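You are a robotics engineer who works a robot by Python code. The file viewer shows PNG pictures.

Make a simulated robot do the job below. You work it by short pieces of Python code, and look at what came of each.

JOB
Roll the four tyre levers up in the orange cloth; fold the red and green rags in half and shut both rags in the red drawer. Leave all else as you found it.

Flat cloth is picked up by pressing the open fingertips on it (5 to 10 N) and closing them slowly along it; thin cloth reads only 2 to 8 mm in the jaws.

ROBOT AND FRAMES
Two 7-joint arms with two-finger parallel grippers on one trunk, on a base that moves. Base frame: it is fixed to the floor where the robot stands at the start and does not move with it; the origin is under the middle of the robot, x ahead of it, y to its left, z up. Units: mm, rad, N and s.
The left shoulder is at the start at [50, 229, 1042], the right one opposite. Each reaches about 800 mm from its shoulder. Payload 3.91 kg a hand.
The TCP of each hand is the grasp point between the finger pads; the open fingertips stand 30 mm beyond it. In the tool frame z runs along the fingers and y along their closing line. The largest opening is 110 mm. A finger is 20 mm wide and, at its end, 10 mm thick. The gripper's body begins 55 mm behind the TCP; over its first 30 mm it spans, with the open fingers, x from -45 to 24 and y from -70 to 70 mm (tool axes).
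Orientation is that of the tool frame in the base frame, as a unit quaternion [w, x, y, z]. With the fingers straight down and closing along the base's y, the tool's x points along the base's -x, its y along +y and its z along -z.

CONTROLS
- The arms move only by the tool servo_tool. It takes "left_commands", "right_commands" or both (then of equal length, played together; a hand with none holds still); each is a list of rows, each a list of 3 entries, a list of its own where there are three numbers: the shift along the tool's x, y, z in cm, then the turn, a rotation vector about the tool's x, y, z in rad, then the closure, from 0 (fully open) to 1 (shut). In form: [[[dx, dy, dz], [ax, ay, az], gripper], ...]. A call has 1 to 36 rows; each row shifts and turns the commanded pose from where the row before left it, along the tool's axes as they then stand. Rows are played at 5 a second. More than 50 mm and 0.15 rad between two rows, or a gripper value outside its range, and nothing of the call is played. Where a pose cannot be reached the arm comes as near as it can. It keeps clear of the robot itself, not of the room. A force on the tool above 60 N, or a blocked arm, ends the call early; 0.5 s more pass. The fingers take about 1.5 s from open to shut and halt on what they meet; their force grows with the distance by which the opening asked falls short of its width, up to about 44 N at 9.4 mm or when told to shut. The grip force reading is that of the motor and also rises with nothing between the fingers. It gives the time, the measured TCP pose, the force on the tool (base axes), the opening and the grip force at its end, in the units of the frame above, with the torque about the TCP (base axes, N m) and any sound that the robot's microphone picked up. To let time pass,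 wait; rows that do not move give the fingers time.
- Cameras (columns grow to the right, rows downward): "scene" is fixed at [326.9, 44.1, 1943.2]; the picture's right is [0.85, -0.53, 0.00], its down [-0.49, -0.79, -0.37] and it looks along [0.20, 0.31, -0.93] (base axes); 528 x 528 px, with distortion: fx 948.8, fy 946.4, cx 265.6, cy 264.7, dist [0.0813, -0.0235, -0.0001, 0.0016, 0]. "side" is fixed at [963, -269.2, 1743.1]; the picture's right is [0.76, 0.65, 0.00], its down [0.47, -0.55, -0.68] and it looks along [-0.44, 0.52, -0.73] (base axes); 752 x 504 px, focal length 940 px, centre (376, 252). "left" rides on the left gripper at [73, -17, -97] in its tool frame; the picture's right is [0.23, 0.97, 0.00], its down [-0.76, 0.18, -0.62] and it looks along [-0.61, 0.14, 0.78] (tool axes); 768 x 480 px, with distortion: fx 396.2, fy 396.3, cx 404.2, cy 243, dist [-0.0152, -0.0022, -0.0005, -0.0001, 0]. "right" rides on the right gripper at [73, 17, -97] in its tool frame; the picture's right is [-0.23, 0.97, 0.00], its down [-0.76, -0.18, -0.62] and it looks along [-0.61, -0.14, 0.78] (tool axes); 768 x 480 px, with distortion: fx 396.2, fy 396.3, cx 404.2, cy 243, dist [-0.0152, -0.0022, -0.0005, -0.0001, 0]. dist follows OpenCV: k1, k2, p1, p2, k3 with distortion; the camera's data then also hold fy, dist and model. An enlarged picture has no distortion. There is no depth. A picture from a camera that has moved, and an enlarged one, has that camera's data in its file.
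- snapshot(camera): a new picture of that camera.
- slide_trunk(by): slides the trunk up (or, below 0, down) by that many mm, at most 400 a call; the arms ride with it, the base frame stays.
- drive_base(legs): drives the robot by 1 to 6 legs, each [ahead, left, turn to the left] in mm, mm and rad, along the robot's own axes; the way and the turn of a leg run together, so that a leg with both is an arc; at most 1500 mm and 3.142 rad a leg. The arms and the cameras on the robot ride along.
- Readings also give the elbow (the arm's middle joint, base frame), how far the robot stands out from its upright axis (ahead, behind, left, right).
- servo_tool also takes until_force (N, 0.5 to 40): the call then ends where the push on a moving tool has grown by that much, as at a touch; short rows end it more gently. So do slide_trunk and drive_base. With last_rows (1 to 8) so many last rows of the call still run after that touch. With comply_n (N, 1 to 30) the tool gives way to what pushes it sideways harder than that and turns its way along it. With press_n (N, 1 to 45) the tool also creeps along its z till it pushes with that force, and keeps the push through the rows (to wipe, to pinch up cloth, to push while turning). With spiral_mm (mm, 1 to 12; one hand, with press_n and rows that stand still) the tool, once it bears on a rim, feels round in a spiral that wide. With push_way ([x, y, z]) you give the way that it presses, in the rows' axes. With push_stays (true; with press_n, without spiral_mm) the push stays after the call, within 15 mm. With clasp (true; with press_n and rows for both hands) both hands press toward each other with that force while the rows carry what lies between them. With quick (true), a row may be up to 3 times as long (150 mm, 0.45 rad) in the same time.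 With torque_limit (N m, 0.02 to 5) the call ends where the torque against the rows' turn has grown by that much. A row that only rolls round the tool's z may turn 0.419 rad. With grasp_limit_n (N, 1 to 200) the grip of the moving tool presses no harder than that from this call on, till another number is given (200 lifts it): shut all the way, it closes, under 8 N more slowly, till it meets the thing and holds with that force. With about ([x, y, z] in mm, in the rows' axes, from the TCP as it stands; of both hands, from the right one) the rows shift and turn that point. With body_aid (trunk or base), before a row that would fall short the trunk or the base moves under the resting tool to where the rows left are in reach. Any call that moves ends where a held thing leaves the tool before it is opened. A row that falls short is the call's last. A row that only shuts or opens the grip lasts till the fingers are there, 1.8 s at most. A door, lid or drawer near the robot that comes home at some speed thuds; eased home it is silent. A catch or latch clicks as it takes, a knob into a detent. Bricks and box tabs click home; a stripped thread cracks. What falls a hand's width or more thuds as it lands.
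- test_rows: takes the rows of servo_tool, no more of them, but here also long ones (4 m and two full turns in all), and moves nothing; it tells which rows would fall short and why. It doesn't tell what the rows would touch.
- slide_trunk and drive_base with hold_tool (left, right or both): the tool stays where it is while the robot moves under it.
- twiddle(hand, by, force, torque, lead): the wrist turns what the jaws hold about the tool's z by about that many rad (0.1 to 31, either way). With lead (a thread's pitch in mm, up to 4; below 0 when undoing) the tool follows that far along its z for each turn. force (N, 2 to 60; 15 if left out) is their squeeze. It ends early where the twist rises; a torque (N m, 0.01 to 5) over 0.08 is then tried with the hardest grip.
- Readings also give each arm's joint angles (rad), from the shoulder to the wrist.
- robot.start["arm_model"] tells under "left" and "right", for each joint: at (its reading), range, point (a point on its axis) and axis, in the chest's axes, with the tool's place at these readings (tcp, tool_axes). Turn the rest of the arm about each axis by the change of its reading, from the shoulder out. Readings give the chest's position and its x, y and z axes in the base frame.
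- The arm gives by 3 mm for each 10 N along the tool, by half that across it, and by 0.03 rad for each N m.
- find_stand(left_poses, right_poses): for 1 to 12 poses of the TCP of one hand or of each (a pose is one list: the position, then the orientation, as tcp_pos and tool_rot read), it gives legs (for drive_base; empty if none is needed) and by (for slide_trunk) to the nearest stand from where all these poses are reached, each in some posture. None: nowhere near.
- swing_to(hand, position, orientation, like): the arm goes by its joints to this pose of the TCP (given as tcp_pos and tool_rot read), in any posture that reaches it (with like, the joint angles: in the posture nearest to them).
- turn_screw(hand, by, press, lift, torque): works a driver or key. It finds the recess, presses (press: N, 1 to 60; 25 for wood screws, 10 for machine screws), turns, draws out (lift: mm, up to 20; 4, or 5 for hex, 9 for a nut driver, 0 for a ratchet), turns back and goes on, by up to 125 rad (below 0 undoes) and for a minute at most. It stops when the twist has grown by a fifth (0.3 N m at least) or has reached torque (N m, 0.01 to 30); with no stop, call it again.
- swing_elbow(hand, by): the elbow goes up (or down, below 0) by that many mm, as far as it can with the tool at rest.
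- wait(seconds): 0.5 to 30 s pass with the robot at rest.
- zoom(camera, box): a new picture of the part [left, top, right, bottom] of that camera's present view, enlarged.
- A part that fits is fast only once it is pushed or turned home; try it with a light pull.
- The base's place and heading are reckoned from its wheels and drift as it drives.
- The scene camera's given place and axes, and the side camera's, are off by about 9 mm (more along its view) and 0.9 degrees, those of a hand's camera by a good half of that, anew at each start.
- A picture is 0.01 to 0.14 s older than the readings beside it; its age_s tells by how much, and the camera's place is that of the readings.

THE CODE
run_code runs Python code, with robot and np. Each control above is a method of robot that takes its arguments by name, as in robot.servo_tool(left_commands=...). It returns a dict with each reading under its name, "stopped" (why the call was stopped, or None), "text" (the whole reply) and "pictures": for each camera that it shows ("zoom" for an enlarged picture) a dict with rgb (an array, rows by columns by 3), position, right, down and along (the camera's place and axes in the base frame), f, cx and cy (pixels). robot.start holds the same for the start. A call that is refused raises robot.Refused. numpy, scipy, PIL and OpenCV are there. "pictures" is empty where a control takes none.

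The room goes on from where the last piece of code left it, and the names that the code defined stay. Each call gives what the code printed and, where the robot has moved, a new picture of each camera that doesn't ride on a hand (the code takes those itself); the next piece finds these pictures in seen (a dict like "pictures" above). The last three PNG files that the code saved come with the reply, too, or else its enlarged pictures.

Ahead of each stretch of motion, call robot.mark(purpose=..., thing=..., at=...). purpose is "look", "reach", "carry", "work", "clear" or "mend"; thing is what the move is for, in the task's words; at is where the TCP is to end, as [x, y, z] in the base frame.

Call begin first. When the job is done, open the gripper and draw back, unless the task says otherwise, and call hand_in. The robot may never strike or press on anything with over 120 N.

Request:
begin()

```text
The code runs in /workdir/runs/start0.
time_s: 0.0
left_tcp_pos: [372.0, 387.4, 999.7]
left_tool_rot: [-0.001, 0.003, 1.0, 0.001]
left_contact_force: [0.0, 0.0, 0.0]
left_torque: [0.0, 0.0, 0.0]
left_width: 110.0
left_gripper_force: 0.2
left_joint angles: [-0.204, 2.016, 0.401, 1.897, 2.039, -1.588, 0.459]
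left_elbow: [96.1, 505.1, 1176.1]
right_tcp_pos: [443.6, 23.1, 984.7]
right_tool_rot: [0.003, -0.004, 1.0, 0.0]
right_contact_force: [0.0, 0.0, 0.0]
right_torque: [0.0, 0.0, 0.0]
right_width: 110.0
right_gripper_force: 0.0
right_joint angles: [1.873, 0.159, -1.539, 1.438, 1.852, -1.686, 1.293]
right_elbow: [344.8, -257.9, 1135.0]
trunk travel left (down, up): [-262.0, 241.0]
robot x, y, heading: [-2.9, -0.8, 0.003]
stands out: [490.0, 300.0, 580.0, 310.0]
chest position: [0.0, 0.1, 1041.7]
chest axes: [[1.0, 0.0, 0.0], [0.0, 1.0, 0.0], [0.0, 0.0, 1.0]]
at 0 s; pictures: scene, side
```

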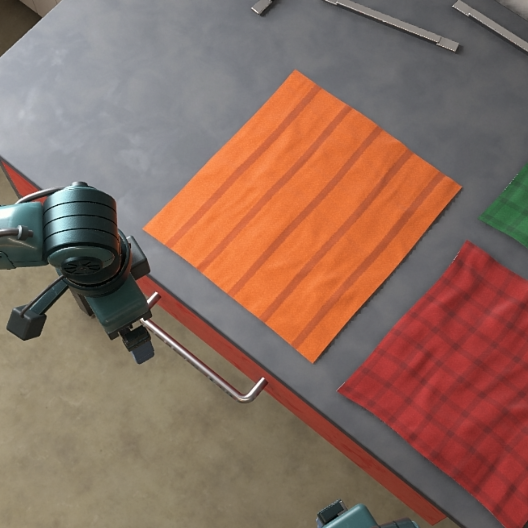

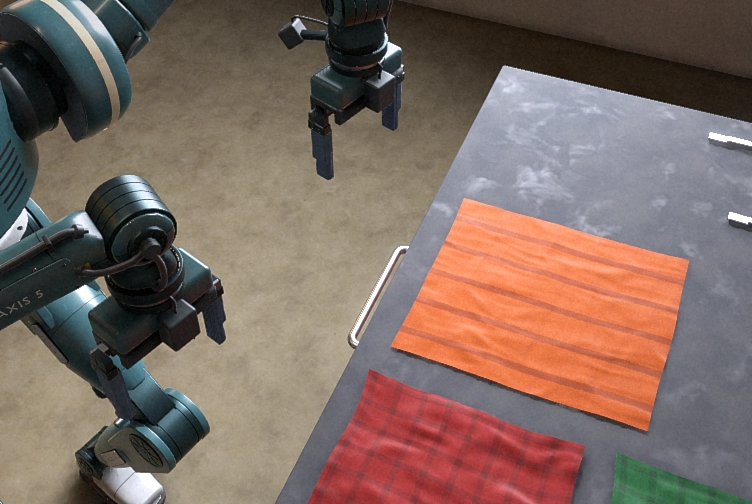

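```python
import numpy as np, cv2
from PIL import Image
print(robot.start.keys())
for k,v in robot.start.items():
    if k not in('pictures',): print(k, v)
P={}
for c in ['scene','side','left','right']:
    r=robot.snapshot(camera=c)
    p=r['pictures'][c]
    P[c]=p
    print(c,{k:v for k,v in p.items() if k!='rgb'})
Image.fromarray(P['left']['rgb']).save('l.png')
Image.fromarray(P['right']['rgb']).save('r.png')
```

```text
dict_keys(['stopped', 'text', 'time_s', 'left_tcp_pos', 'left_tool_rot', 'left_contact_force', 'left_torque', 'left_width', 'left_gripper_force', 'left_joint angles', 'left_elbow', 'right_tcp_pos', 'right_tool_rot', 'right_contact_force', 'right_torque', 'right_width', 'right_gripper_force', 'right_joint angles', 'right_elbow', 'trunk travel left (down, up)', 'robot x, y, heading', 'stands out', 'chest position', 'chest axes', 'pictures', 'arm_model'])
stopped None
text time_s: 0.0
left_tcp_pos: [372.0, 387.4, 999.7]
left_tool_rot: [-0.001, 0.003, 1.0, 0.001]
left_contact_force: [0.0, 0.0, 0.0]
left_torque: [0.0, 0.0, 0.0]
left_width: 110.0
left_gripper_force: 0.2
left_joint angles: [-0.204, 2.016, 0.401, 1.897, 2.039, -1.588, 0.459]
left_elbow: [96.1, 505.1, 1176.1]
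right_tcp_pos: [443.6, 23.1, 984.7]
right_tool_rot: [0.003, -0.004, 1.0, 0.0]
right_contact_force: [0.0, 0.0, 0.0]
right_torque: [0.0, 0.0, 0.0]
right_width: 110.0
right_gripper_force: 0.0
right_joint angles: [1.873, 0.159, -1.539, 1.438, 1.852, -1.686, 1.293]
right_elbow: [344.8, -257.9, 1135.0]
trunk travel left (down, up): [-262.0, 241.0]
robot x, y, heading: [-2.9, -0.8, 0.003]
stands out: [490.0, 300.0, 580.0, 310.0]
chest position: [0.0, 0.1, 1041.7]
chest axes: [[1.0, 0.0, 0.0], [0.0, 1.0, 0.0], [0.0, 0.0, 1.0]]
time_s 0.0
left_tcp_pos [372.0, 387.4, 999.7]
left_tool_rot [-0.001, 0.003, 1.0, 0.001]
left_contact_force [0.0, 0.0, 0.0]
left_torque [0.0, 0.0, 0.0]
left_width 110.0
left_gripper_force 0.2
left_joint angles [-0.204, 2.016, 0.401, 1.897, 2.039, -1.588, 0.459]
left_elbow [96.1, 505.1, 1176.1]
right_tcp_pos [443.6, 23.1, 984.7]
right_tool_rot [0.003, -0.004, 1.0, 0.0]
right_contact_force [0.0, 0.0, 0.0]
right_torque [0.0, 0.0, 0.0]
right_width 110.0
right_gripper_force 0.0
right_joint angles [1.873, 0.159, -1.539, 1.438, 1.852, -1.686, 1.293]
right_elbow [344.8, -257.9, 1135.0]
trunk travel left (down, up) [-262.0, 241.0]
robot x, y, heading [-2.9, -0.8, 0.003]
stands out [490.0, 300.0, 580.0, 310.0]
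chest position [0.0, 0.1, 1041.7]
chest axes [[1.0, 0.0, 0.0], [0.0, 1.0, 0.0], [0.0, 0.0, 1.0]]
arm_model {'left': {'at': [-0.20368, 2.0162, 0.40125, 1.89665, 2.03767, -1.58912, 0.45885], 'range': [[-1.15192, 2.96706], [-0.40143, 2.56563], [-2.56563, 2.56563], [0.03491, 2.51327], [-2.86234, 2.86234], [-2.00713, 2.00713], [-3.00197, 3.00197]], 'point': [[50.0, 164.6, 0.0], [50.0, 229.0, 0.0], [58.1, 312.9, 39.2], [96.5, 505.4, 134.0], [190.2, 478.4, 144.5], [372.5, 386.9, 147.6], [372.4, 387.0, 92.6]], 'axis': [[0.0, -1.0, 0.0], [0.9793, 0.0, -0.2024], [-0.0872, -0.9024, -0.4219], [0.2144, 0.3966, -0.8926], [-0.8938, 0.4483, -0.0155], [-0.4483, -0.8939, -0.0006], [0.0022, -0.0018, 1.0]], 'slides': [False, False, False, False, False, False, False], 'tcp': [372.1, 387.3, -42.4], 'tool_axes': [[-1.0, 0.0061, 0.0022], [0.0061, 1.0, 0.0018], [-0.0022, 0.0018, -1.0]]}, 'right': {'at': [1.87326, 0.15882, -1.53921, 1.43867, 1.85249, -1.68529, 1.29277], 'range': [[-1.15192, 2.96706], [-0.40143, 2.56563], [-2.56563, 2.56563], [0.03491, 2.51327], [-2.86234, 2.86234], [-2.00713, 2.00713], [-3.00197, 3.00197]], 'point': [[50.0, -164.6, 0.0], [50.0, -229.0, 0.0], [137.7, -243.7, 27.4], [345.0, -258.3, 92.7], [388.7, -172.1, 109.4], [442.7, 23.2, 133.0], [443.0, 23.2, 78.0]], 'axis': [[0.0, -1.0, 0.0], [0.2979, 0.0, -0.9546], [0.9426, -0.1582, 0.2942], [-0.3025, -0.0312, 0.9526], [0.2644, 0.9575, 0.1154], [0.9637, -0.2668, 0.0055], [0.0056, -0.0003, -1.0]], 'slides': [False, False, False, False, False, False, False], 'tcp': [443.7, 23.1, -57.0], 'tool_axes': [[-1.0, -0.008, -0.0056], [-0.008, 1.0, -0.0003], [0.0056, -0.0003, -1.0]]}}
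scene {'position': array([ 326.9,   44.1, 1943.2]), 'right': array([ 0.8473, -0.5312,  0.    ]), 'down': array([-0.4936, -0.7873, -0.3696]), 'along': array([ 0.1963,  0.3131, -0.9292]), 'f': 948.8, 'cx': 265.6, 'cy': 264.7, 'fy': 946.4, 'dist': array([ 0.0813, -0.0235, -0.0001,  0.0016,  0.    ]), 'model': 'radial', 'age_s': 0.088}
side {'position': array([ 963. , -269.2, 1743.1]), 'right': array([0.7599, 0.65  , 0.    ]), 'down': array([ 0.4742, -0.5544, -0.684 ]), 'along': array([-0.4446,  0.5198, -0.7295]), 'f': 940.5, 'cx': 376.0, 'cy': 252.0, 'age_s': 0.086}
left {'position': array([ 300. ,  372. , 1097.3]), 'right': array([-0.2218,  0.9751,  0.0024]), 'down': array([0.7643, 0.1724, 0.6214]), 'along': array([ 0.6055,  0.1397, -0.7834]), 'f': 396.2, 'cx': 404.2, 'cy': 243.0, 'fy': 396.3, 'dist': array([-0.0152, -0.0022, -0.0005, -0.0001,  0.    ]), 'model': 'radial', 'age_s': 0.112}
right {'position': array([ 370. ,   40.9, 1082.3]), 'right': array([2.189e-01, 9.757e-01, 9.000e-04]), 'down': array([ 0.7599, -0.1711,  0.6271]), 'along': array([ 0.6121, -0.1366, -0.7789]), 'f': 396.2, 'cx': 404.2, 'cy': 243.0, 'fy': 396.3, 'dist': array([-0.0152, -0.0022, -0.0005, -0.0001,  0.    ]), 'model': 'radial', 'age_s': 0.088}
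at 0 s; pictures: l.png, r.png
```

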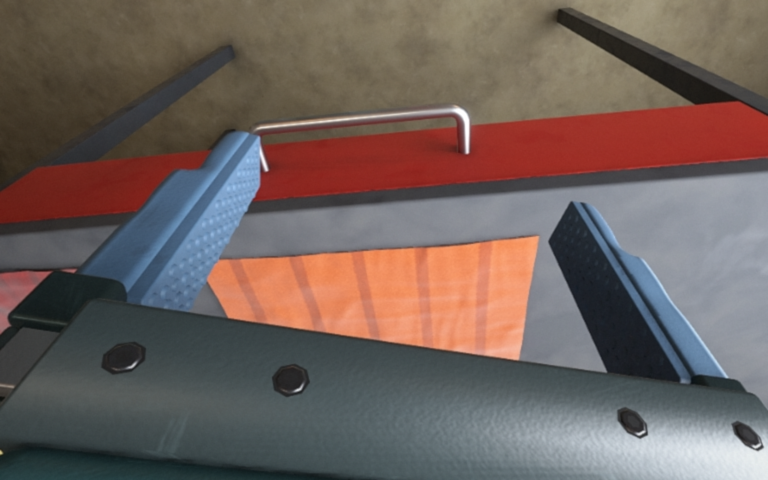

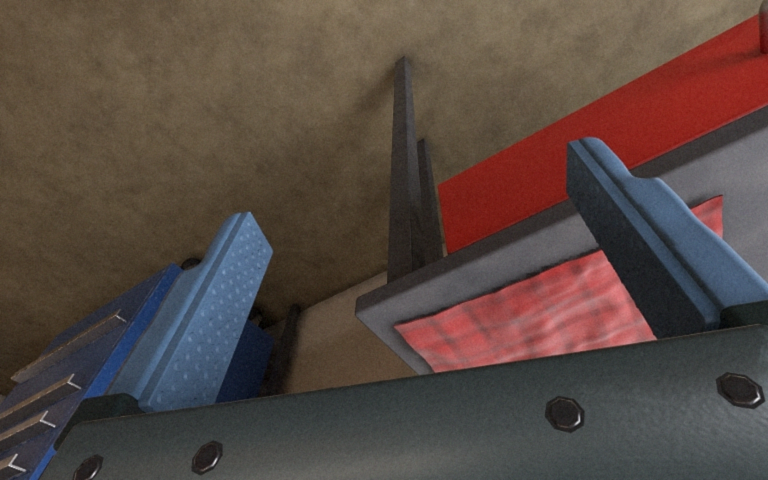

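```python
from scipy.spatial.transform import Rotation as Rot
def ray(p,u,v):
    f=p['f']; fy=p.get('fy',f)
    if 'dist' in p and p['dist'] is not None:
        K=np.array([[f,0,p['cx']],[0,fy,p['cy']],[0,0,1.]])
        x,y=cv2.undistortPoints(np.array([[[u,v]]],float),K,np.array(p['dist'],float))[0,0]
    else:
        x=(u-p['cx'])/f; y=(v-p['cy'])/fy
    d=np.array(p['along'])+x*np.array(p['right'])+y*np.array(p['down'])
    return np.array(p['position'],float), d/np.linalg.norm(d)
def onz(p,u,v,z):
    o,d=ray(p,u,v); return o+d*(z-o[2])/d[2]
def tri(*obs):
    A=np.zeros((3,3));b=np.zeros(3);R=[]
    for p,u,v in obs:
        o,d=ray(p,u,v);M=np.eye(3)-np.outer(d,d);A+=M;b+=M@o;R.append((o,M))
    X=np.linalg.solve(A,b)
    return X,[round(float(np.linalg.norm(M@(X-o))),1) for o,M in R]
def proj(p,X):
    X=np.atleast_2d(np.array(X,float))-p['position']
    c=np.stack([X@p['right'],X@p['down'],X@p['along']],1)
    x=c[:,0]/c[:,2];y=c[:,1]/c[:,2]
    if 'dist' in p and p['dist'] is not None:
        k1,k2,p1,p2,k3=p['dist'];r2=x*x+y*y
        s=1+k1*r2+k2*r2*r2+k3*r2**3
        x,y=x*s+2*p1*x*y+p2*(r2+2*x*x), y*s+p1*(r2+2*y*y)+2*p2*x*y
    return np.stack([p['f']*x+p['cx'],p.get('fy',p['f'])*y+p['cy']],1)
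np.set_printoptions(precision=1,suppress=True,linewidth=150)
S,D,L,Rr=P['scene'],P['side'],P['left'],P['right']
print('far-left',tri((S,296,69),(D,689,260)))
print('near-left',tri((S,143,229),(D,464,198)), tri((S,143,229),(D,464,198),(L,538,236)))
print('near-right',tri((S,314,363),(D,391,347)))
print('far-right',tri((S,462,187),(D,648,430)))
print('red near-left',tri((S,338,390),(D,370,370)),tri((S,338,390),(D,370,370),(Rr,722,195)))
print('red far-left',tri((S,468,240),(D,585,445)))
print('green near-left',tri((S,480,219),(D,617,453)))
Image.fromarray(S['rgb']).resize((1056,1056),Image.LANCZOS).save('a.png')
Image.fromarray(D['rgb']).resize((1504,1008),Image.LANCZOS).save('b.png')
```

```text
far-left (array([737.9, 623.9, 852.9]), [6.2, 6.2])
near-left (array([448.8, 526.9, 854.5]), [6.8, 6.8]) (array([451.9, 517.9, 862.3]), [11.0, 4.5, 7.3])
near-right (array([535.6, 268.3, 850.3]), [7.4, 7.4])
far-right (array([824.4, 366. , 846.7]), [5.7, 5.7])
red near-left (array([540.6, 224.9, 854.1]), [7.9, 7.9]) (array([544.3, 219.5, 862.5]), [11.0, 7.0, 6.8])
red far-left (array([783.3, 299.9, 854.3]), [6.4, 6.4])
green near-left (array([814.4, 315.9, 851.1]), [6.4, 6.4])
at 0 s; pictures: a.png, b.png
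```

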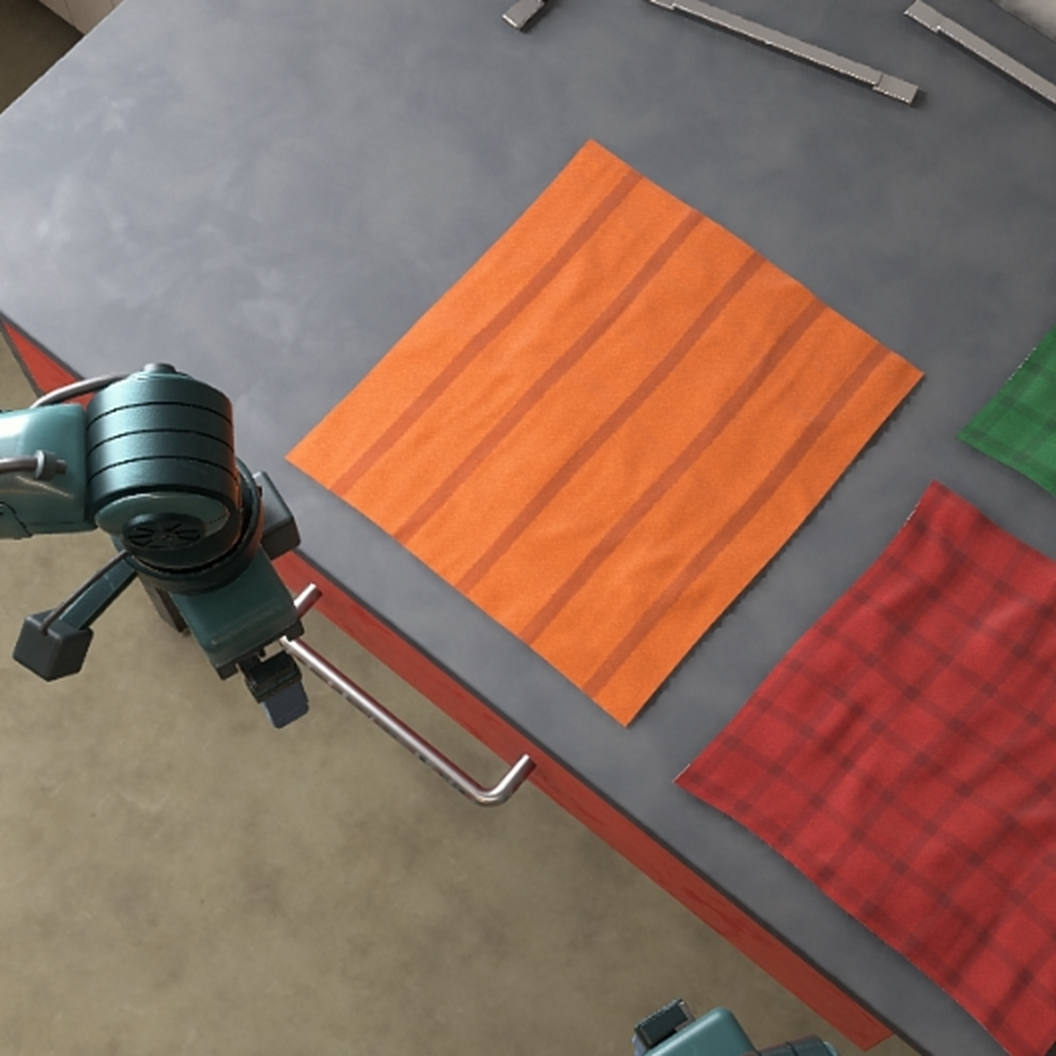

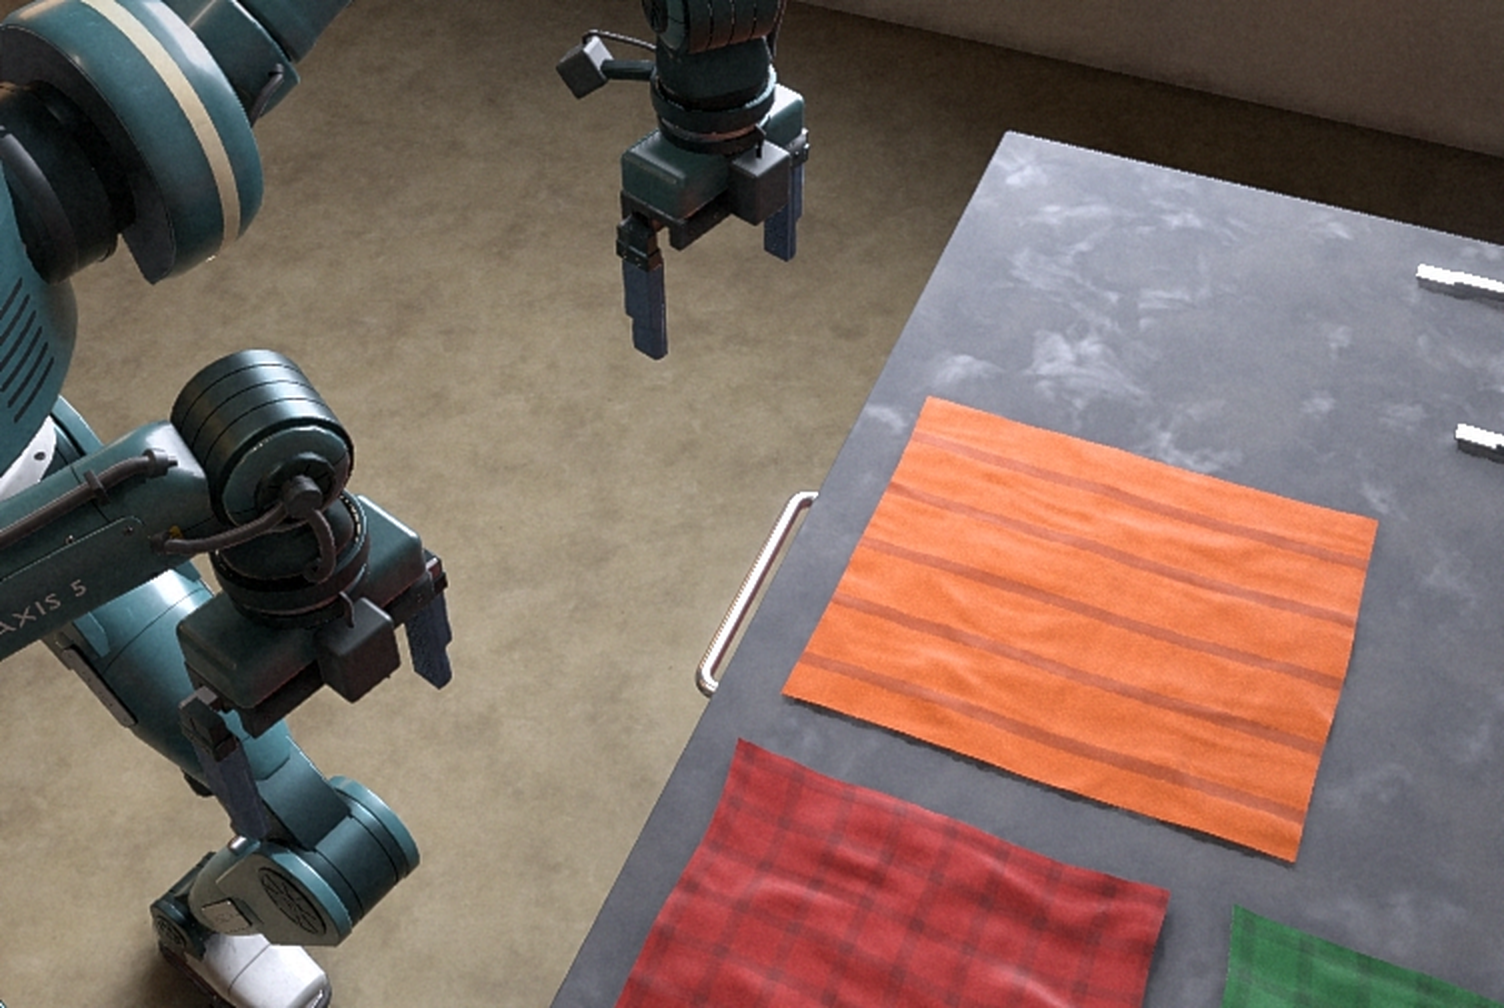

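```python
def ortho(p,z,x0,x1,y0,y1,s=1.0,th=0.0,grid=100):
    # image up = +u (table ahead), image left = +v ; u,v = base rotated by th
    us=np.arange(x1,x0,-s); vs=np.arange(y1,y0,-s)
    U,V=np.meshgrid(us,vs,indexing='ij')
    c,sn=np.cos(th),np.sin(th)
    X=np.stack([c*U-sn*V,sn*U+c*V,np.full_like(U,z,dtype=float)],-1).reshape(-1,3)
    uv=proj(p,X).astype(np.float32).reshape(len(us),len(vs),2)
    dep=((X-p['position'])@p['along']).reshape(len(us),len(vs))
    rr=np.hypot((X-p['position'])@p['right'],(X-p['position'])@p['down']).reshape(dep.shape)/np.maximum(dep,1e-3)
    uv[(dep<=0)|(rr>1.5)]=-10
    im=cv2.remap(p['rgb'],uv[...,0],uv[...,1],cv2.INTER_CUBIC)
    if grid:
        im=im.copy();ov=im.copy()
        for u in np.arange(np.ceil(x0/grid)*grid,x1,grid):
            r=int(round((x1-u)/s));cv2.line(ov,(0,r),(im.shape[1],r),(255,255,0),1)
        for v in np.arange(np.ceil(y0/grid)*grid,y1,grid):
            cc=int(round((y1-v)/s));cv2.line(ov,(cc,0),(cc,im.shape[0]),(255,255,0),1)
        im=cv2.addWeighted(im,0.7,ov,0.3,0)
        for u in np.arange(np.ceil(x0/grid)*grid,x1,grid):
            r=int(round((x1-u)/s));cv2.putText(im,str(int(u)),(2,r-2),0,0.4,(255,255,255),1)
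        for v in np.arange(np.ceil(y0/grid)*grid,y1,grid):
            cc=int(round((y1-v)/s));cv2.putText(im,str(int(v)),(cc+2,12),0,0.4,(255,255,255),1)
    return im
def save(im,n): Image.fromarray(im).save(n)
save(ortho(S,853,300,1300,-200,1000,1.2),'a.png')
save(ortho(D,853,300,1300,-200,1000,1.2),'b.png')
```

```text
at 0 s; pictures: a.png, b.png
```

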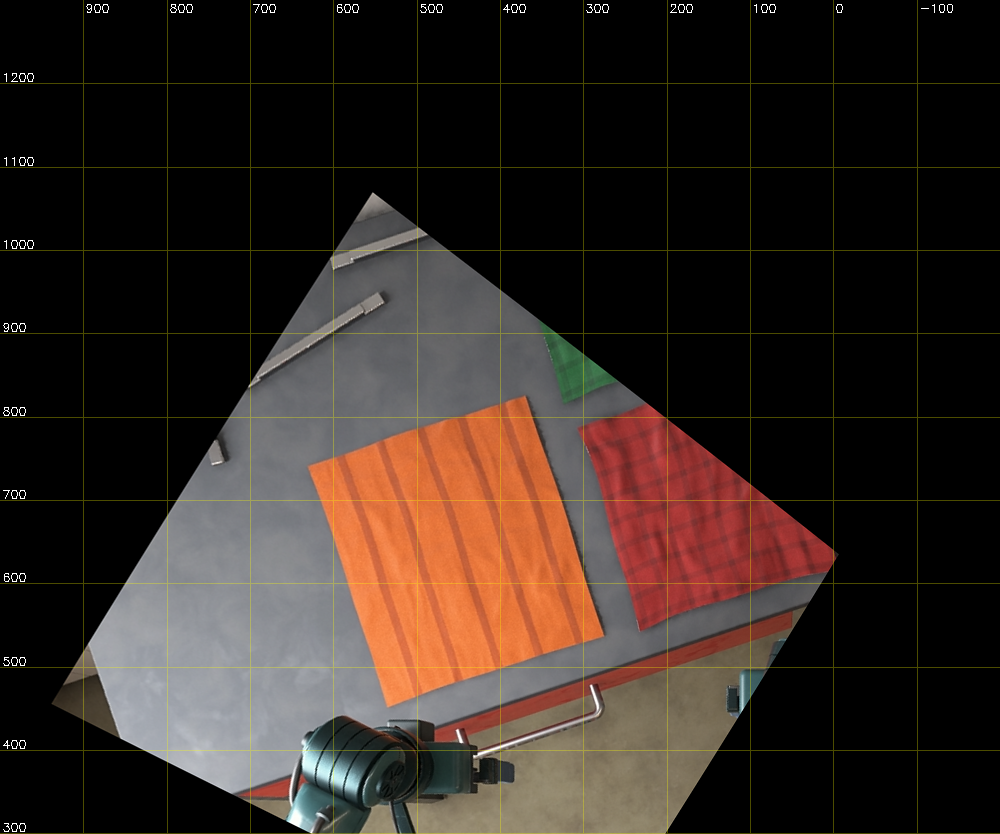

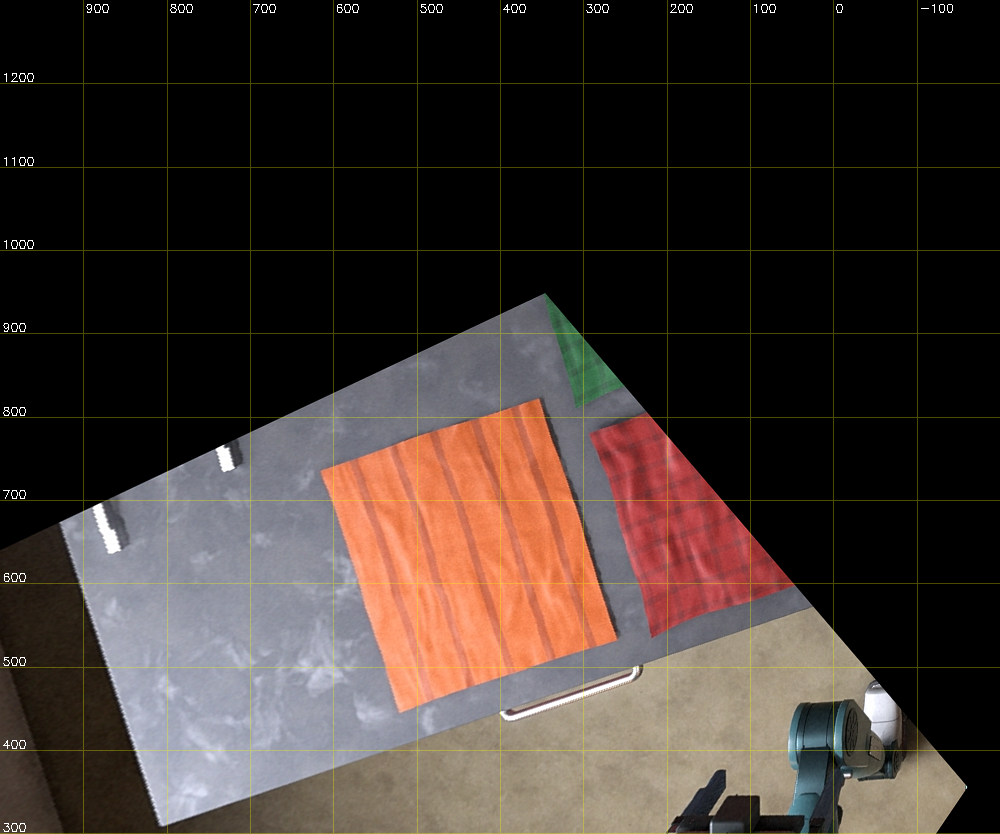

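```python
TH=np.radians(18.46)
eu=np.array([np.cos(TH),np.sin(TH),0]);ev=np.array([-np.sin(TH),np.cos(TH),0]);ez=np.array([0,0,1.])
RT=np.stack([eu,ev,ez],1)
def T(X): return np.array(X,float)@RT   # base->table
def B(X): return np.array(X,float)@RT.T # table->base
for u,v in [(400,0),(752,75)]: print('wall',T(onz(D,u,v,0)))
for u,v in [(40,0),(0,30),(40,15)]: print('scene tl',T(onz(S,u,v,0)))
print('right corner',T(onz(Rr,357,312,853)), 'red nr',T(onz(Rr,394,325,853)),'red nl',T(onz(Rr,722,195,853)))
print('leg foot R',T(onz(Rr,402,58,0)),'L',T(onz(L,230,47,0)),T(onz(L,562,12,0)))
print('blue',T(onz(Rr,190,262,30)),T(onz(Rr,255,315,30)),T(onz(Rr,296,306,0)))
z1=robot.zoom(camera='scene',box=[310,0,528,110])['pictures']['zoom']
z2=robot.zoom(camera='side',box=[0,250,260,504])['pictures']['zoom']
z3=robot.zoom(camera='side',box=[652,110,752,250])['pictures']['zoom']
print(z1['rgb'].shape,z2['rgb'].shape,{k:v for k,v in z1.items() if k!='rgb'})
```

```text
wall [-151.4 2071.     0. ]
wall [1007.2 2084.     0. ]
scene tl [1109.7 1302.4    0. ]
scene tl [ 985.1 1315.1    0. ]
scene tl [1078.1 1271.8    0. ]
right corner [ 566.6 -248.1  853. ] red nr [ 597.8 -229.9  853. ] red nl [598.6  34.4 853. ]
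leg foot R [ 588.4 -219.2    0. ] L [ 590.1 -204.2    0. ] [593.9 627.4   0. ]
blue [  769.9 -1213.2    30. ] [ 1097.9 -1218.1    30. ] [ 1164.1 -1069.      0. ]
(528, 528, 3) (504, 752, 3) {'position': array([ 326.9,   44.1, 1943.2]), 'right': array([ 0.8, -0.5,  0. ]), 'down': array([-0.5, -0.8, -0.4]), 'along': array([ 0.2,  0.3, -0.9]), 'f': 2320.6, 'cx': -107.7, 'cy': 646.6, 'age_s': 0.088}
at 0 s; pictures: 006_zoom.png, 007_zoom.png, 008_zoom.png
```

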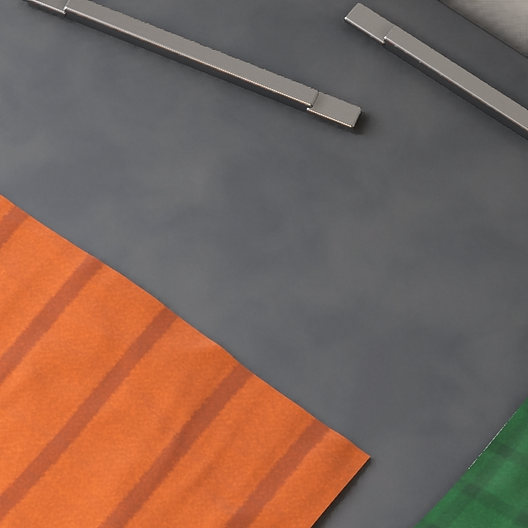

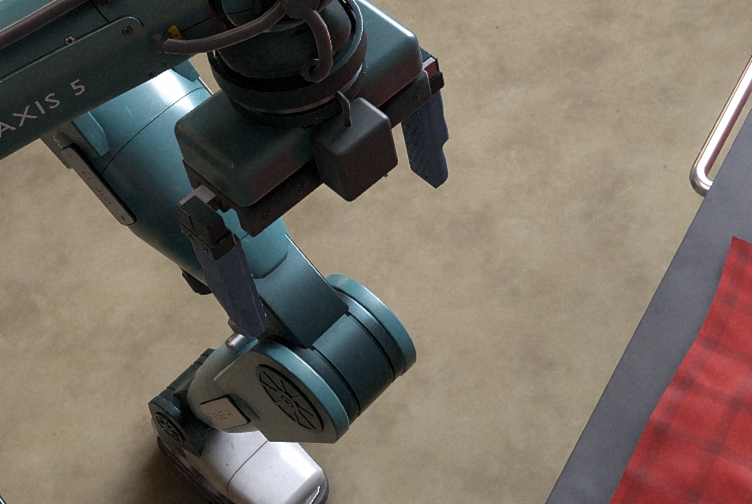

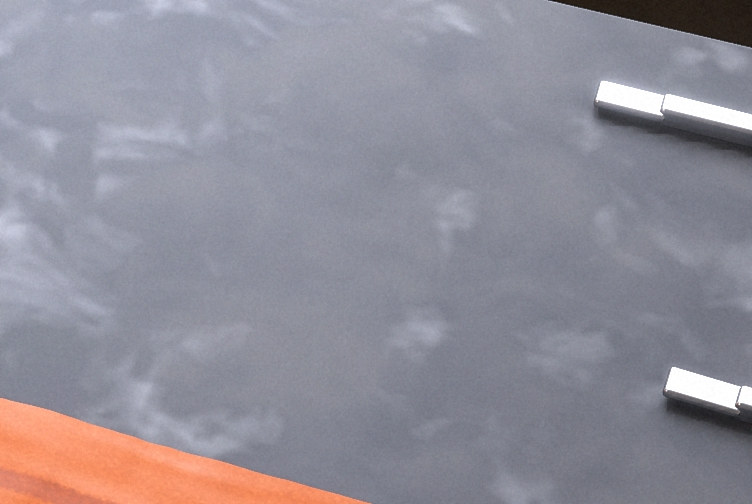

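```python
def ony(p,u,v,y):
    o,d=ray(p,u,v); return o+d*(y-o[1])/d[1]
for nm,(u,v) in dict(torso=(38,165),torso2=(28,210),waist=(27,225),hip=(50,228),thigh=(100,300),knee=(208,430),toe=(165,495)).items():
    print(nm,[ony(D,u,v,y).round() for y in (0,60,120,170)])
print('handle R corner',tri((S,245,399),(D,352,343)), T(tri((S,245,399),(D,352,343))[0]))
X=tri((S,245,399),(D,352,343),(L,256,127));print(X,T(X[0]))
X=tri((D,402,249),(L,461,110));print(X,T(X[0]))
X=tri((S,263,380),(L,267,171));print('R root',X,T(X[0]))
X=tri((S,157,295),(L,464,152));print('L root',X,T(X[0]))
def onu(p,u,v,U):
    o,d=ray(p,u,v); return T(o+d*(U-o@eu)/(d@eu))
for U in (555,565,575):
    print(U,'drawer R bottom',onu(Rr,439,185,U),'R top',onu(Rr,448,252,U),'Lcam',onu(L,36,168,U),onu(L,737,101,U),onu(L,400,190,U),'scene',onu(S,432,524,U),onu(S,445,516,U))
z=robot.zoom(camera='side',box=[0,0,200,260])
```

```text
torso [array([ 356.,    0., 1212.]), array([ 220.,   60., 1093.]), array([ 85., 120., 975.]), array([-28., 170., 876.])]
torso2 [array([ 302.,    0., 1124.]), array([154.,  60., 986.]), array([  7., 120., 848.]), array([-116.,  170.,  733.])]
waist [array([ 286.,    0., 1094.]), array([136.,  60., 950.]), array([-15., 120., 805.]), array([-141.,  170.,  685.])]
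hip [array([ 335.,    0., 1122.]), array([195.,  60., 984.]), array([ 55., 120., 845.]), array([-62., 170., 730.])]
thigh [array([ 387.,    0., 1059.]), array([259.,  60., 906.]), array([130., 120., 754.]), array([ 23., 170., 627.])]
knee [array([521.,   0., 969.]), array([422.,  60., 797.]), array([324., 120., 624.]), array([242., 170., 480.])]
toe [array([388.,   0., 686.]), array([260.,  60., 450.]), array([132., 120., 214.]), array([ 25., 170.,  18.])]
handle R corner (array([452.2, 291.9, 765.3]), [8.7, 8.7]) [521.3 133.7 765.3]
(array([453.9, 285.3, 777.2]), [11.7, 7.6, 4.8]) [520.9 126.9 777.2]
(array([401.1, 443.1, 782. ]), [0.6, 0.6]) [520.7 293.3 782. ]
R root (array([481.5, 298.1, 801.8]), [3.1, 3.1]) [551.2 130.3 801.8]
L root (array([425.1, 455.4, 812.5]), [7.4, 7.4]) [547.4 297.4 812.5]
555 drawer R bottom [ 555.  -152.9  739.4] R top [ 555.  -152.9  842.6] Lcam [ 555.  -141.2  730.2] [555.  555.5 730.7] [555.  240.2 839.6] scene [ 555.  -130.3  759.2] [ 555.  -131.6  843. ]
565 drawer R bottom [ 565.  -156.8  721.4] R top [ 565.  -156.8  830.1] Lcam [ 565.  -167.4  706.1] [565.  575.  706.7] [565.  239.1 822.7] scene [ 565.  -133.3  707.9] [ 565.  -134.6  795.4]
575 drawer R bottom [ 575.  -160.7  703.5] R top [ 575.  -160.7  817.6] Lcam [ 575.  -193.5  682.1] [575.  594.5 682.7] [575.  237.9 805.8] scene [ 575.  -136.3  656.6] [ 575.  -137.6  747.7]
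at 0 s; pictures: 009_zoom.png
```

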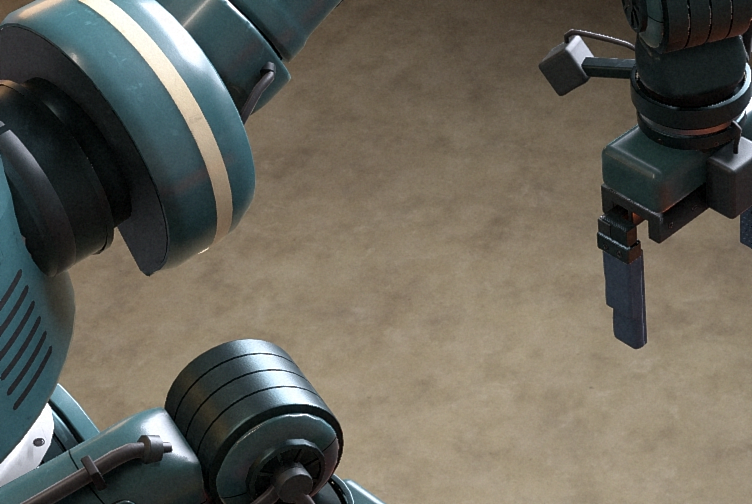

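```python
zc=862
for nm,p,pts in [('C',z1,[(361,108),(354,127),(317,90),(309,105),(65,8)]),('D',z1,[(360,3),(345,17),(394,27),(384,38),(528,112),(528,130),(440,0),(528,57)]),('A',z3,[(601,81),(595,102),(666,94),(662,112),(752,112),(752,130)]),('B',z3,[(672,368),(665,390),(743,386),(738,406)])]:
    print(nm,[T(onz(p,u,v,zc))[:2] for u,v in pts])
for nm,(a,b) in dict(fl=((296,69),(689,260)),nl=((143,229),(464,198)),nr=((314,363),(391,347)),fr=((462,187),(648,430))).items():
    print(nm,T(onz(S,*a,855)),T(onz(D,*b,855)))
za=robot.zoom(camera='scene',box=[410,0,528,88])['pictures']['zoom']
zb=robot.zoom(camera='scene',box=[230,0,318,88])['pictures']['zoom']
```

```text
C [array([1067.8,  215.1]), array([1055.2,  210.9]), array([1062. ,  240.8]), array([1051.2,  238.5]), array([1016.6,  382.4])]
D [array([1125. ,  256.1]), array([1111.8,  257.1]), array([1123.8,  232. ]), array([1114.1,  232. ]), array([1124.3,  142.4]), array([1114.5,  135.9]), array([1155.3,  222.5]), array([1154.7,  162.7])]
A [array([879.2, 609.7]), array([878.9, 595.4]), array([904.7, 611.2]), array([904.7, 599.2]), array([938.2, 612.8]), array([939.5, 601.4])]
B [array([928.6, 450.7]), array([927.8, 437.9]), array([954.2, 450.9]), array([953.8, 439.4])]
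fl [902.4 361.7 855. ] [892.9 349.4 855. ]
nl [597.9 362.5 855. ] [588.7 350.5 855. ]
nr [597.7  89.3 855. ] [589.5  75.3 855. ]
fr [898.9  88.5 855. ] [893.1  75.2 855. ]
at 0 s; pictures: 010_zoom.png, 011_zoom.png
```

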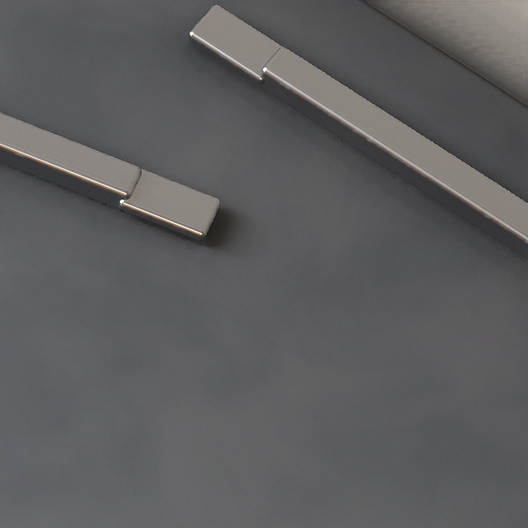

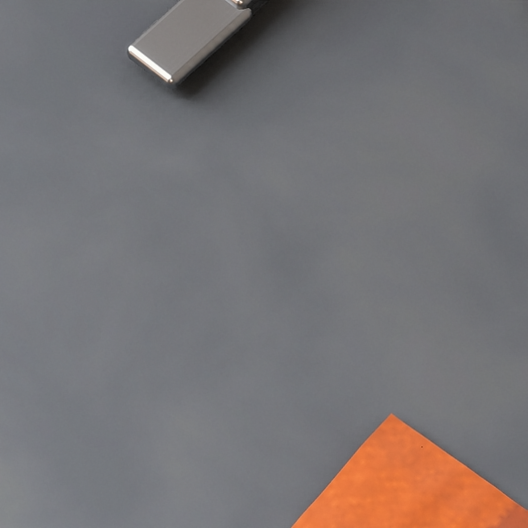

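```python
zw=robot.zoom(camera='right',box=[230,220,470,400])['pictures']['zoom']
zs=robot.zoom(camera='scene',box=[0,0,88,88])['pictures']['zoom']
zl=robot.zoom(camera='left',box=[500,0,768,170])['pictures']['zoom']
```

```text
at 0 s; pictures: 012_zoom.png, 013_zoom.png, 014_zoom.png
```

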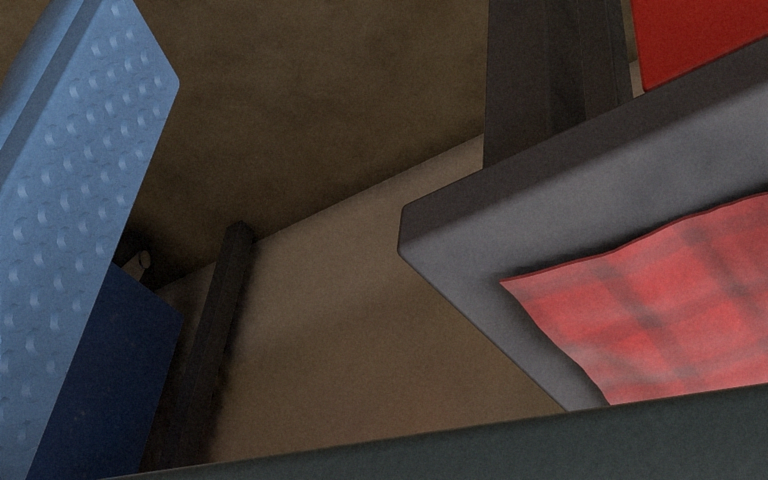

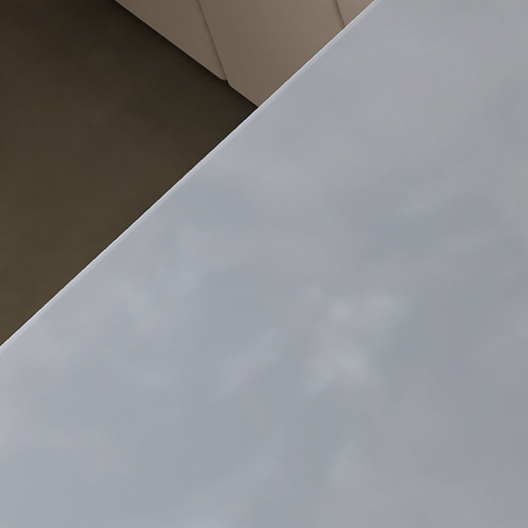

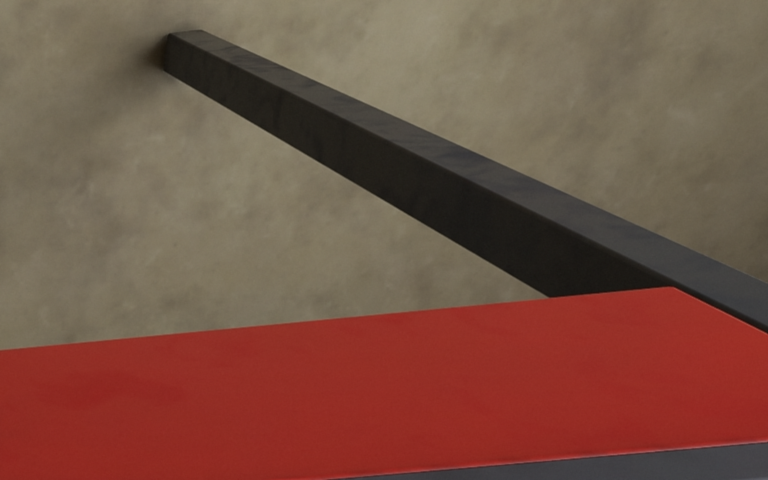

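```python
for u,v in [(260,238),(480,135),(165,290)]: print(T(onz(zw,u,v,0)))
for u,v in [(115,0),(258,106)]: print(T(onz(zs,u,v,0)))
def Rtool(yaw=0,pitch=0,roll=0):
    """table frame: fingers down, closing along v when yaw=0; pitch>0 tilts fingertips toward local ahead; roll>0 tilts the fingertips to local left"""
    R0=np.array([[-1,0,0],[0,1,0],[0,0,-1.]]).T
    return Rot.from_euler('z',yaw,degrees=True).as_matrix()@Rot.from_euler('y',-pitch,degrees=True).as_matrix()@Rot.from_euler('x',roll,degrees=True).as_matrix()@R0
def quat(R):
    q=Rot.from_matrix(R).as_quat(); return [q[3],q[0],q[1],q[2]]
def mat(q): return Rot.from_quat([q[1],q[2],q[3],q[0]]).as_matrix()
def pose(p,R): return [float(x) for x in list(B(p))+quat(RT@R)]
print(Rtool(0,20)[:,2],Rtool(0,0,20)[:,2])
for nm,p,R in [('A',[982,612,885],Rtool(0,0)),('B',[1030,452,885],Rtool(0,20)),('C',[1034,305,885],Rtool(-72)),('D',[1114,152,885],Rtool(-90))]:
    r=robot.find_stand(left_poses=[pose(p,R)])
    print(nm,r['text'])
```

```text
[ 1195.9 -1059.1     0. ]
[1189.5 -654.9    0. ]
[ 1212.8 -1270.3     0. ]
[1077.4 1343.3    0. ]
[1077.2 1261.4    0. ]
[ 0.3  0.  -0.9] [ 0.   0.3 -0.9]
A legs: [[225.0, 450.0, 0.0], [0.0, 0.0, -0.262]]
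by: 0.0
B legs: [[225.0, 300.0, 0.0], [0.0, 0.0, -0.262]]
by: 0.0
C legs: [[300.0, 150.0, 0.0], [0.0, 0.0, -0.524]]
by: 0.0
D legs: [[300.0, 150.0, 0.0], [0.0, 0.0, -0.524]]
by: 0.0
at 0 s; pictures: scene, side
```

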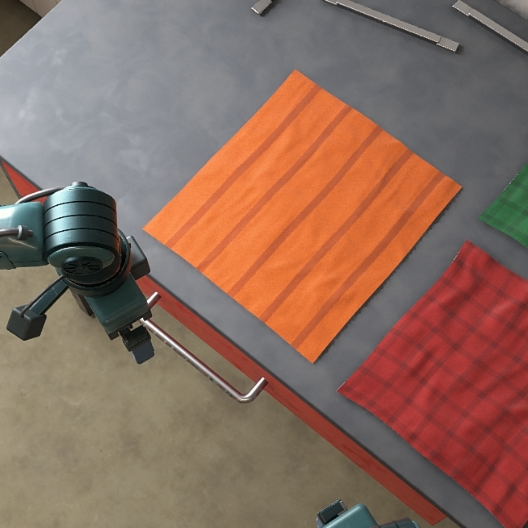

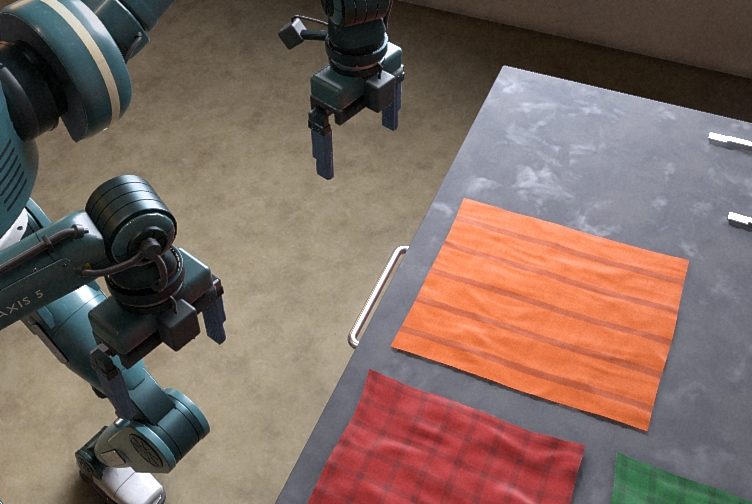

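```python
def stand_of(r):
    st=np.array(cur_state['robot x, y, heading'],float)
    x,y,h=st
    if r.get('legs') is None: return None
    for a,l,t in r['legs']:
        x+=a*np.cos(h)-l*np.sin(h); y+=a*np.sin(h)+l*np.cos(h); h+=t
    return T([x,y,0])[:2].round(), round(np.degrees(h-TH),1), r.get('by')
cur_state=robot.start
for p in [[1114,152,885],[1150,210,885],[1200,210,885],[1250,210,885],[1140,400,885]]:
    for hand in ('left','right'):
        r=robot.find_stand(**{hand+'_poses':[pose(p,Rtool(-90 if hand=='left' else 90))]})
        print(p,hand,stand_of(r))
for u in (900,950,980,1010,1050):
    r=robot.find_stand(left_poses=[pose([u,440,885],Rtool(0))],right_poses=[pose([u,-20,885],Rtool(0))])
    print('both',u,stand_of(r))
print(r.keys())
```

```text
[1114, 152, 885] left (array([329.,  48.]), np.float64(-48.3), 0.0)
[1114, 152, 885] right (array([305., 214.]), np.float64(71.7), 0.0)
[1150, 210, 885] left None
[1150, 210, 885] right None
[1200, 210, 885] left None
[1200, 210, 885] right None
[1250, 210, 885] left None
[1250, 210, 885] right None
[1140, 400, 885] left (array([706., 951.]), np.float64(-108.3), 0.0)
[1140, 400, 885] right (array([706., 951.]), np.float64(11.7), 0.0)
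both 900 (array([376., 191.]), np.float64(-3.3), 0.0)
both 950 (array([376., 191.]), np.float64(-3.3), 0.0)
both 980 (array([376., 191.]), np.float64(-3.3), 0.0)
both 1010 None
both 1050 None
dict_keys(['stopped', 'text', 'legs', 'by', 'pictures'])
at 0 s; pictures: scene, side
```

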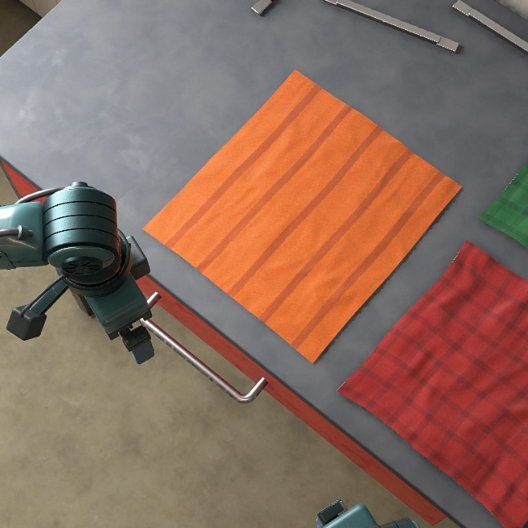

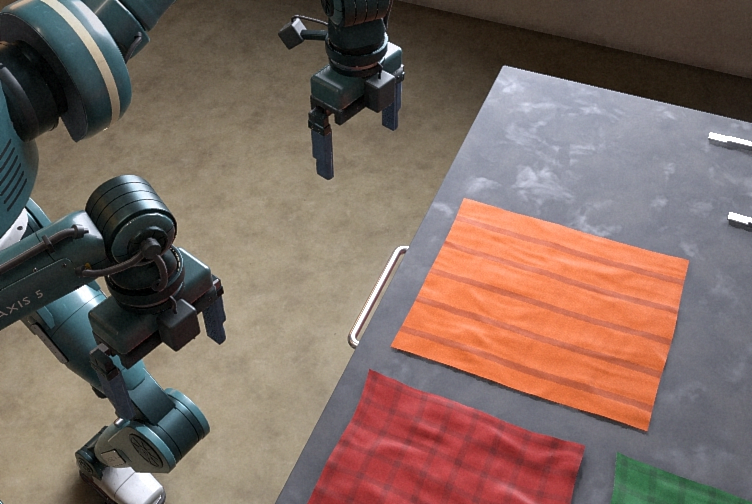

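```python
from scipy.optimize import least_squares
AM=robot.start['arm_model']
def fk(hand,q,allpts=False):
    m=AM[hand];R=np.eye(3);t=np.zeros(3);pts=[]
    for i in range(7):
        a=np.array(m['axis'][i]);a=a/np.linalg.norm(a);p=np.array(m['point'][i])
        pts.append(R@p+t)
        Ri=Rot.from_rotvec(a*(q[i]-m['at'][i])).as_matrix()
        t=R@(p-Ri@p)+t;R=R@Ri
    P_=R@np.array(m['tcp'])+t;Rt=R@np.array(m['tool_axes']).T
    return (P_,Rt,pts) if allpts else (P_,Rt)
def ik(hand,p,R,q0,w=0.5):
    rg=np.array(AM[hand]['range']);q0=np.clip(q0,rg[:,0]+.021,rg[:,1]-.021)
    def f(q):
        P_,Rt=fk(hand,q)
        return np.r_[P_-p,200*Rot.from_matrix(Rt@R.T).as_rotvec(),w*(q-q0)]
    s=least_squares(f,q0,bounds=(rg[:,0]+.02,rg[:,1]-.02),max_nfev=60)
    return s.x,np.linalg.norm(s.fun[:6])
def to_chest(stand,p,R):
    u,v,h,z=stand;Rh=Rot.from_euler('z',h,degrees=True).as_matrix()
    return Rh.T@(np.array(p,float)-[u,v,z]),Rh.T@R
def chain(hand,stand,poses,q0=None,show=True):
    q=np.array(AM[hand]['at']) if q0 is None else np.array(q0)
    out=[]
    for nm,p,R in poses:
        q,e=ik(hand,*to_chest(stand,p,R),q)
        el=fk(hand,q,True)[2][3];Rh=Rot.from_euler('z',stand[2],degrees=True).as_matrix()
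        if show: print(f'{nm:8s} err {e:5.1f}',np.degrees(q).round(),'elbow',(Rh@el+[stand[0],stand[1],stand[3]]).round())
        out.append(q)
    return out
print(np.degrees(AM['left']['range']).round().tolist())
print('left A,B');chain('left',(370,250,0,1042),[('A',[982,612,885],Rtool(0,8)),('stack',[690,281,885],Rtool(0,8)),('B',[1030,452,885],Rtool(0,15)),('stack',[690,281,885],Rtool(0,15))])
print('left A,B');chain('left',(350,250,-15,1042),[('A',[982,612,885],Rtool(0,0)),('stack',[690,281,885],Rtool(0,0)),('B',[1030,452,885],Rtool(0,0)),('stack',[690,281,885],Rtool(0,0))])
print('right C,D');chain('right',(335,260,40,1042),[('C',[1034,305,885],Rtool(106)),('stack',[690,281,885],Rtool(0)),('D',[1114,152,885],Rtool(90,0,-5)),('stack',[690,281,885],Rtool(0))])
# spindle
def Rsp(a,pitch=90): # fingers ahead; a=0 camera up; a>0 turns about the fingers (top moves to the right)
    return Rtool(0,pitch)@Rot.from_euler('z',180+a,degrees=True).as_matrix()
print(Rsp(0)[:,0],Rsp(90)[:,0],Rsp(0)[:,2])
```

```text
[[-66.0, 170.0], [-23.0, 147.0], [-147.0, 147.0], [2.0, 144.0], [-164.0, 164.0], [-115.0, 115.0], [-172.0, 172.0]]
left A,B
A        err   0.0 [-64. 146.  40.  58. 126. -66.  10.] elbow [ 664.  642. 1142.]
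stack    err  47.3 [-65. 146.  74. 133.  96. -67.  96.] elbow [ 664.  637. 1151.]
B        err  57.4 [-65. 146.  53.  78. 105. -52.  38.] elbow [ 666.  640. 1144.]
stack    err  48.5 [-65. 146.  74. 136.  88. -68. 101.] elbow [ 664.  637. 1151.]
left A,B
A        err   0.0 [-56. 129.  30.  60. 125. -75.   8.] elbow [ 690.  639. 1142.]
stack    err   0.0 [-53. 146.  59. 130. 109. -65.  98.] elbow [ 710.  556. 1194.]
B        err  11.8 [-65. 146.  40.  56. 128. -73.  22.] elbow [ 737.  553. 1140.]
stack    err   0.0 [-53. 146.  59. 130. 109. -65.  98.] elbow [ 710.  556. 1194.]
right C,D
C        err   0.0 [ 97.  49. -97.  60.  95. -91. -55.] elbow [ 829.   86. 1067.]
stack    err   0.0 [106.  64. -99. 142.  99. -88. 117.] elbow [ 807.    4. 1081.]
D        err   0.0 [  99.   58. -101.   45.   94.  -87.  -64.] elbow [ 820.   37. 1067.]
stack    err   0.0 [ 110.   64. -103.  142.   99.  -86.  116.] elbow [ 806.    4. 1091.]
[0. 0. 1.] [ 0. -1.  0.] [ 1.  0. -0.]
at 0 s; pictures: none, as the robot has not moved
```

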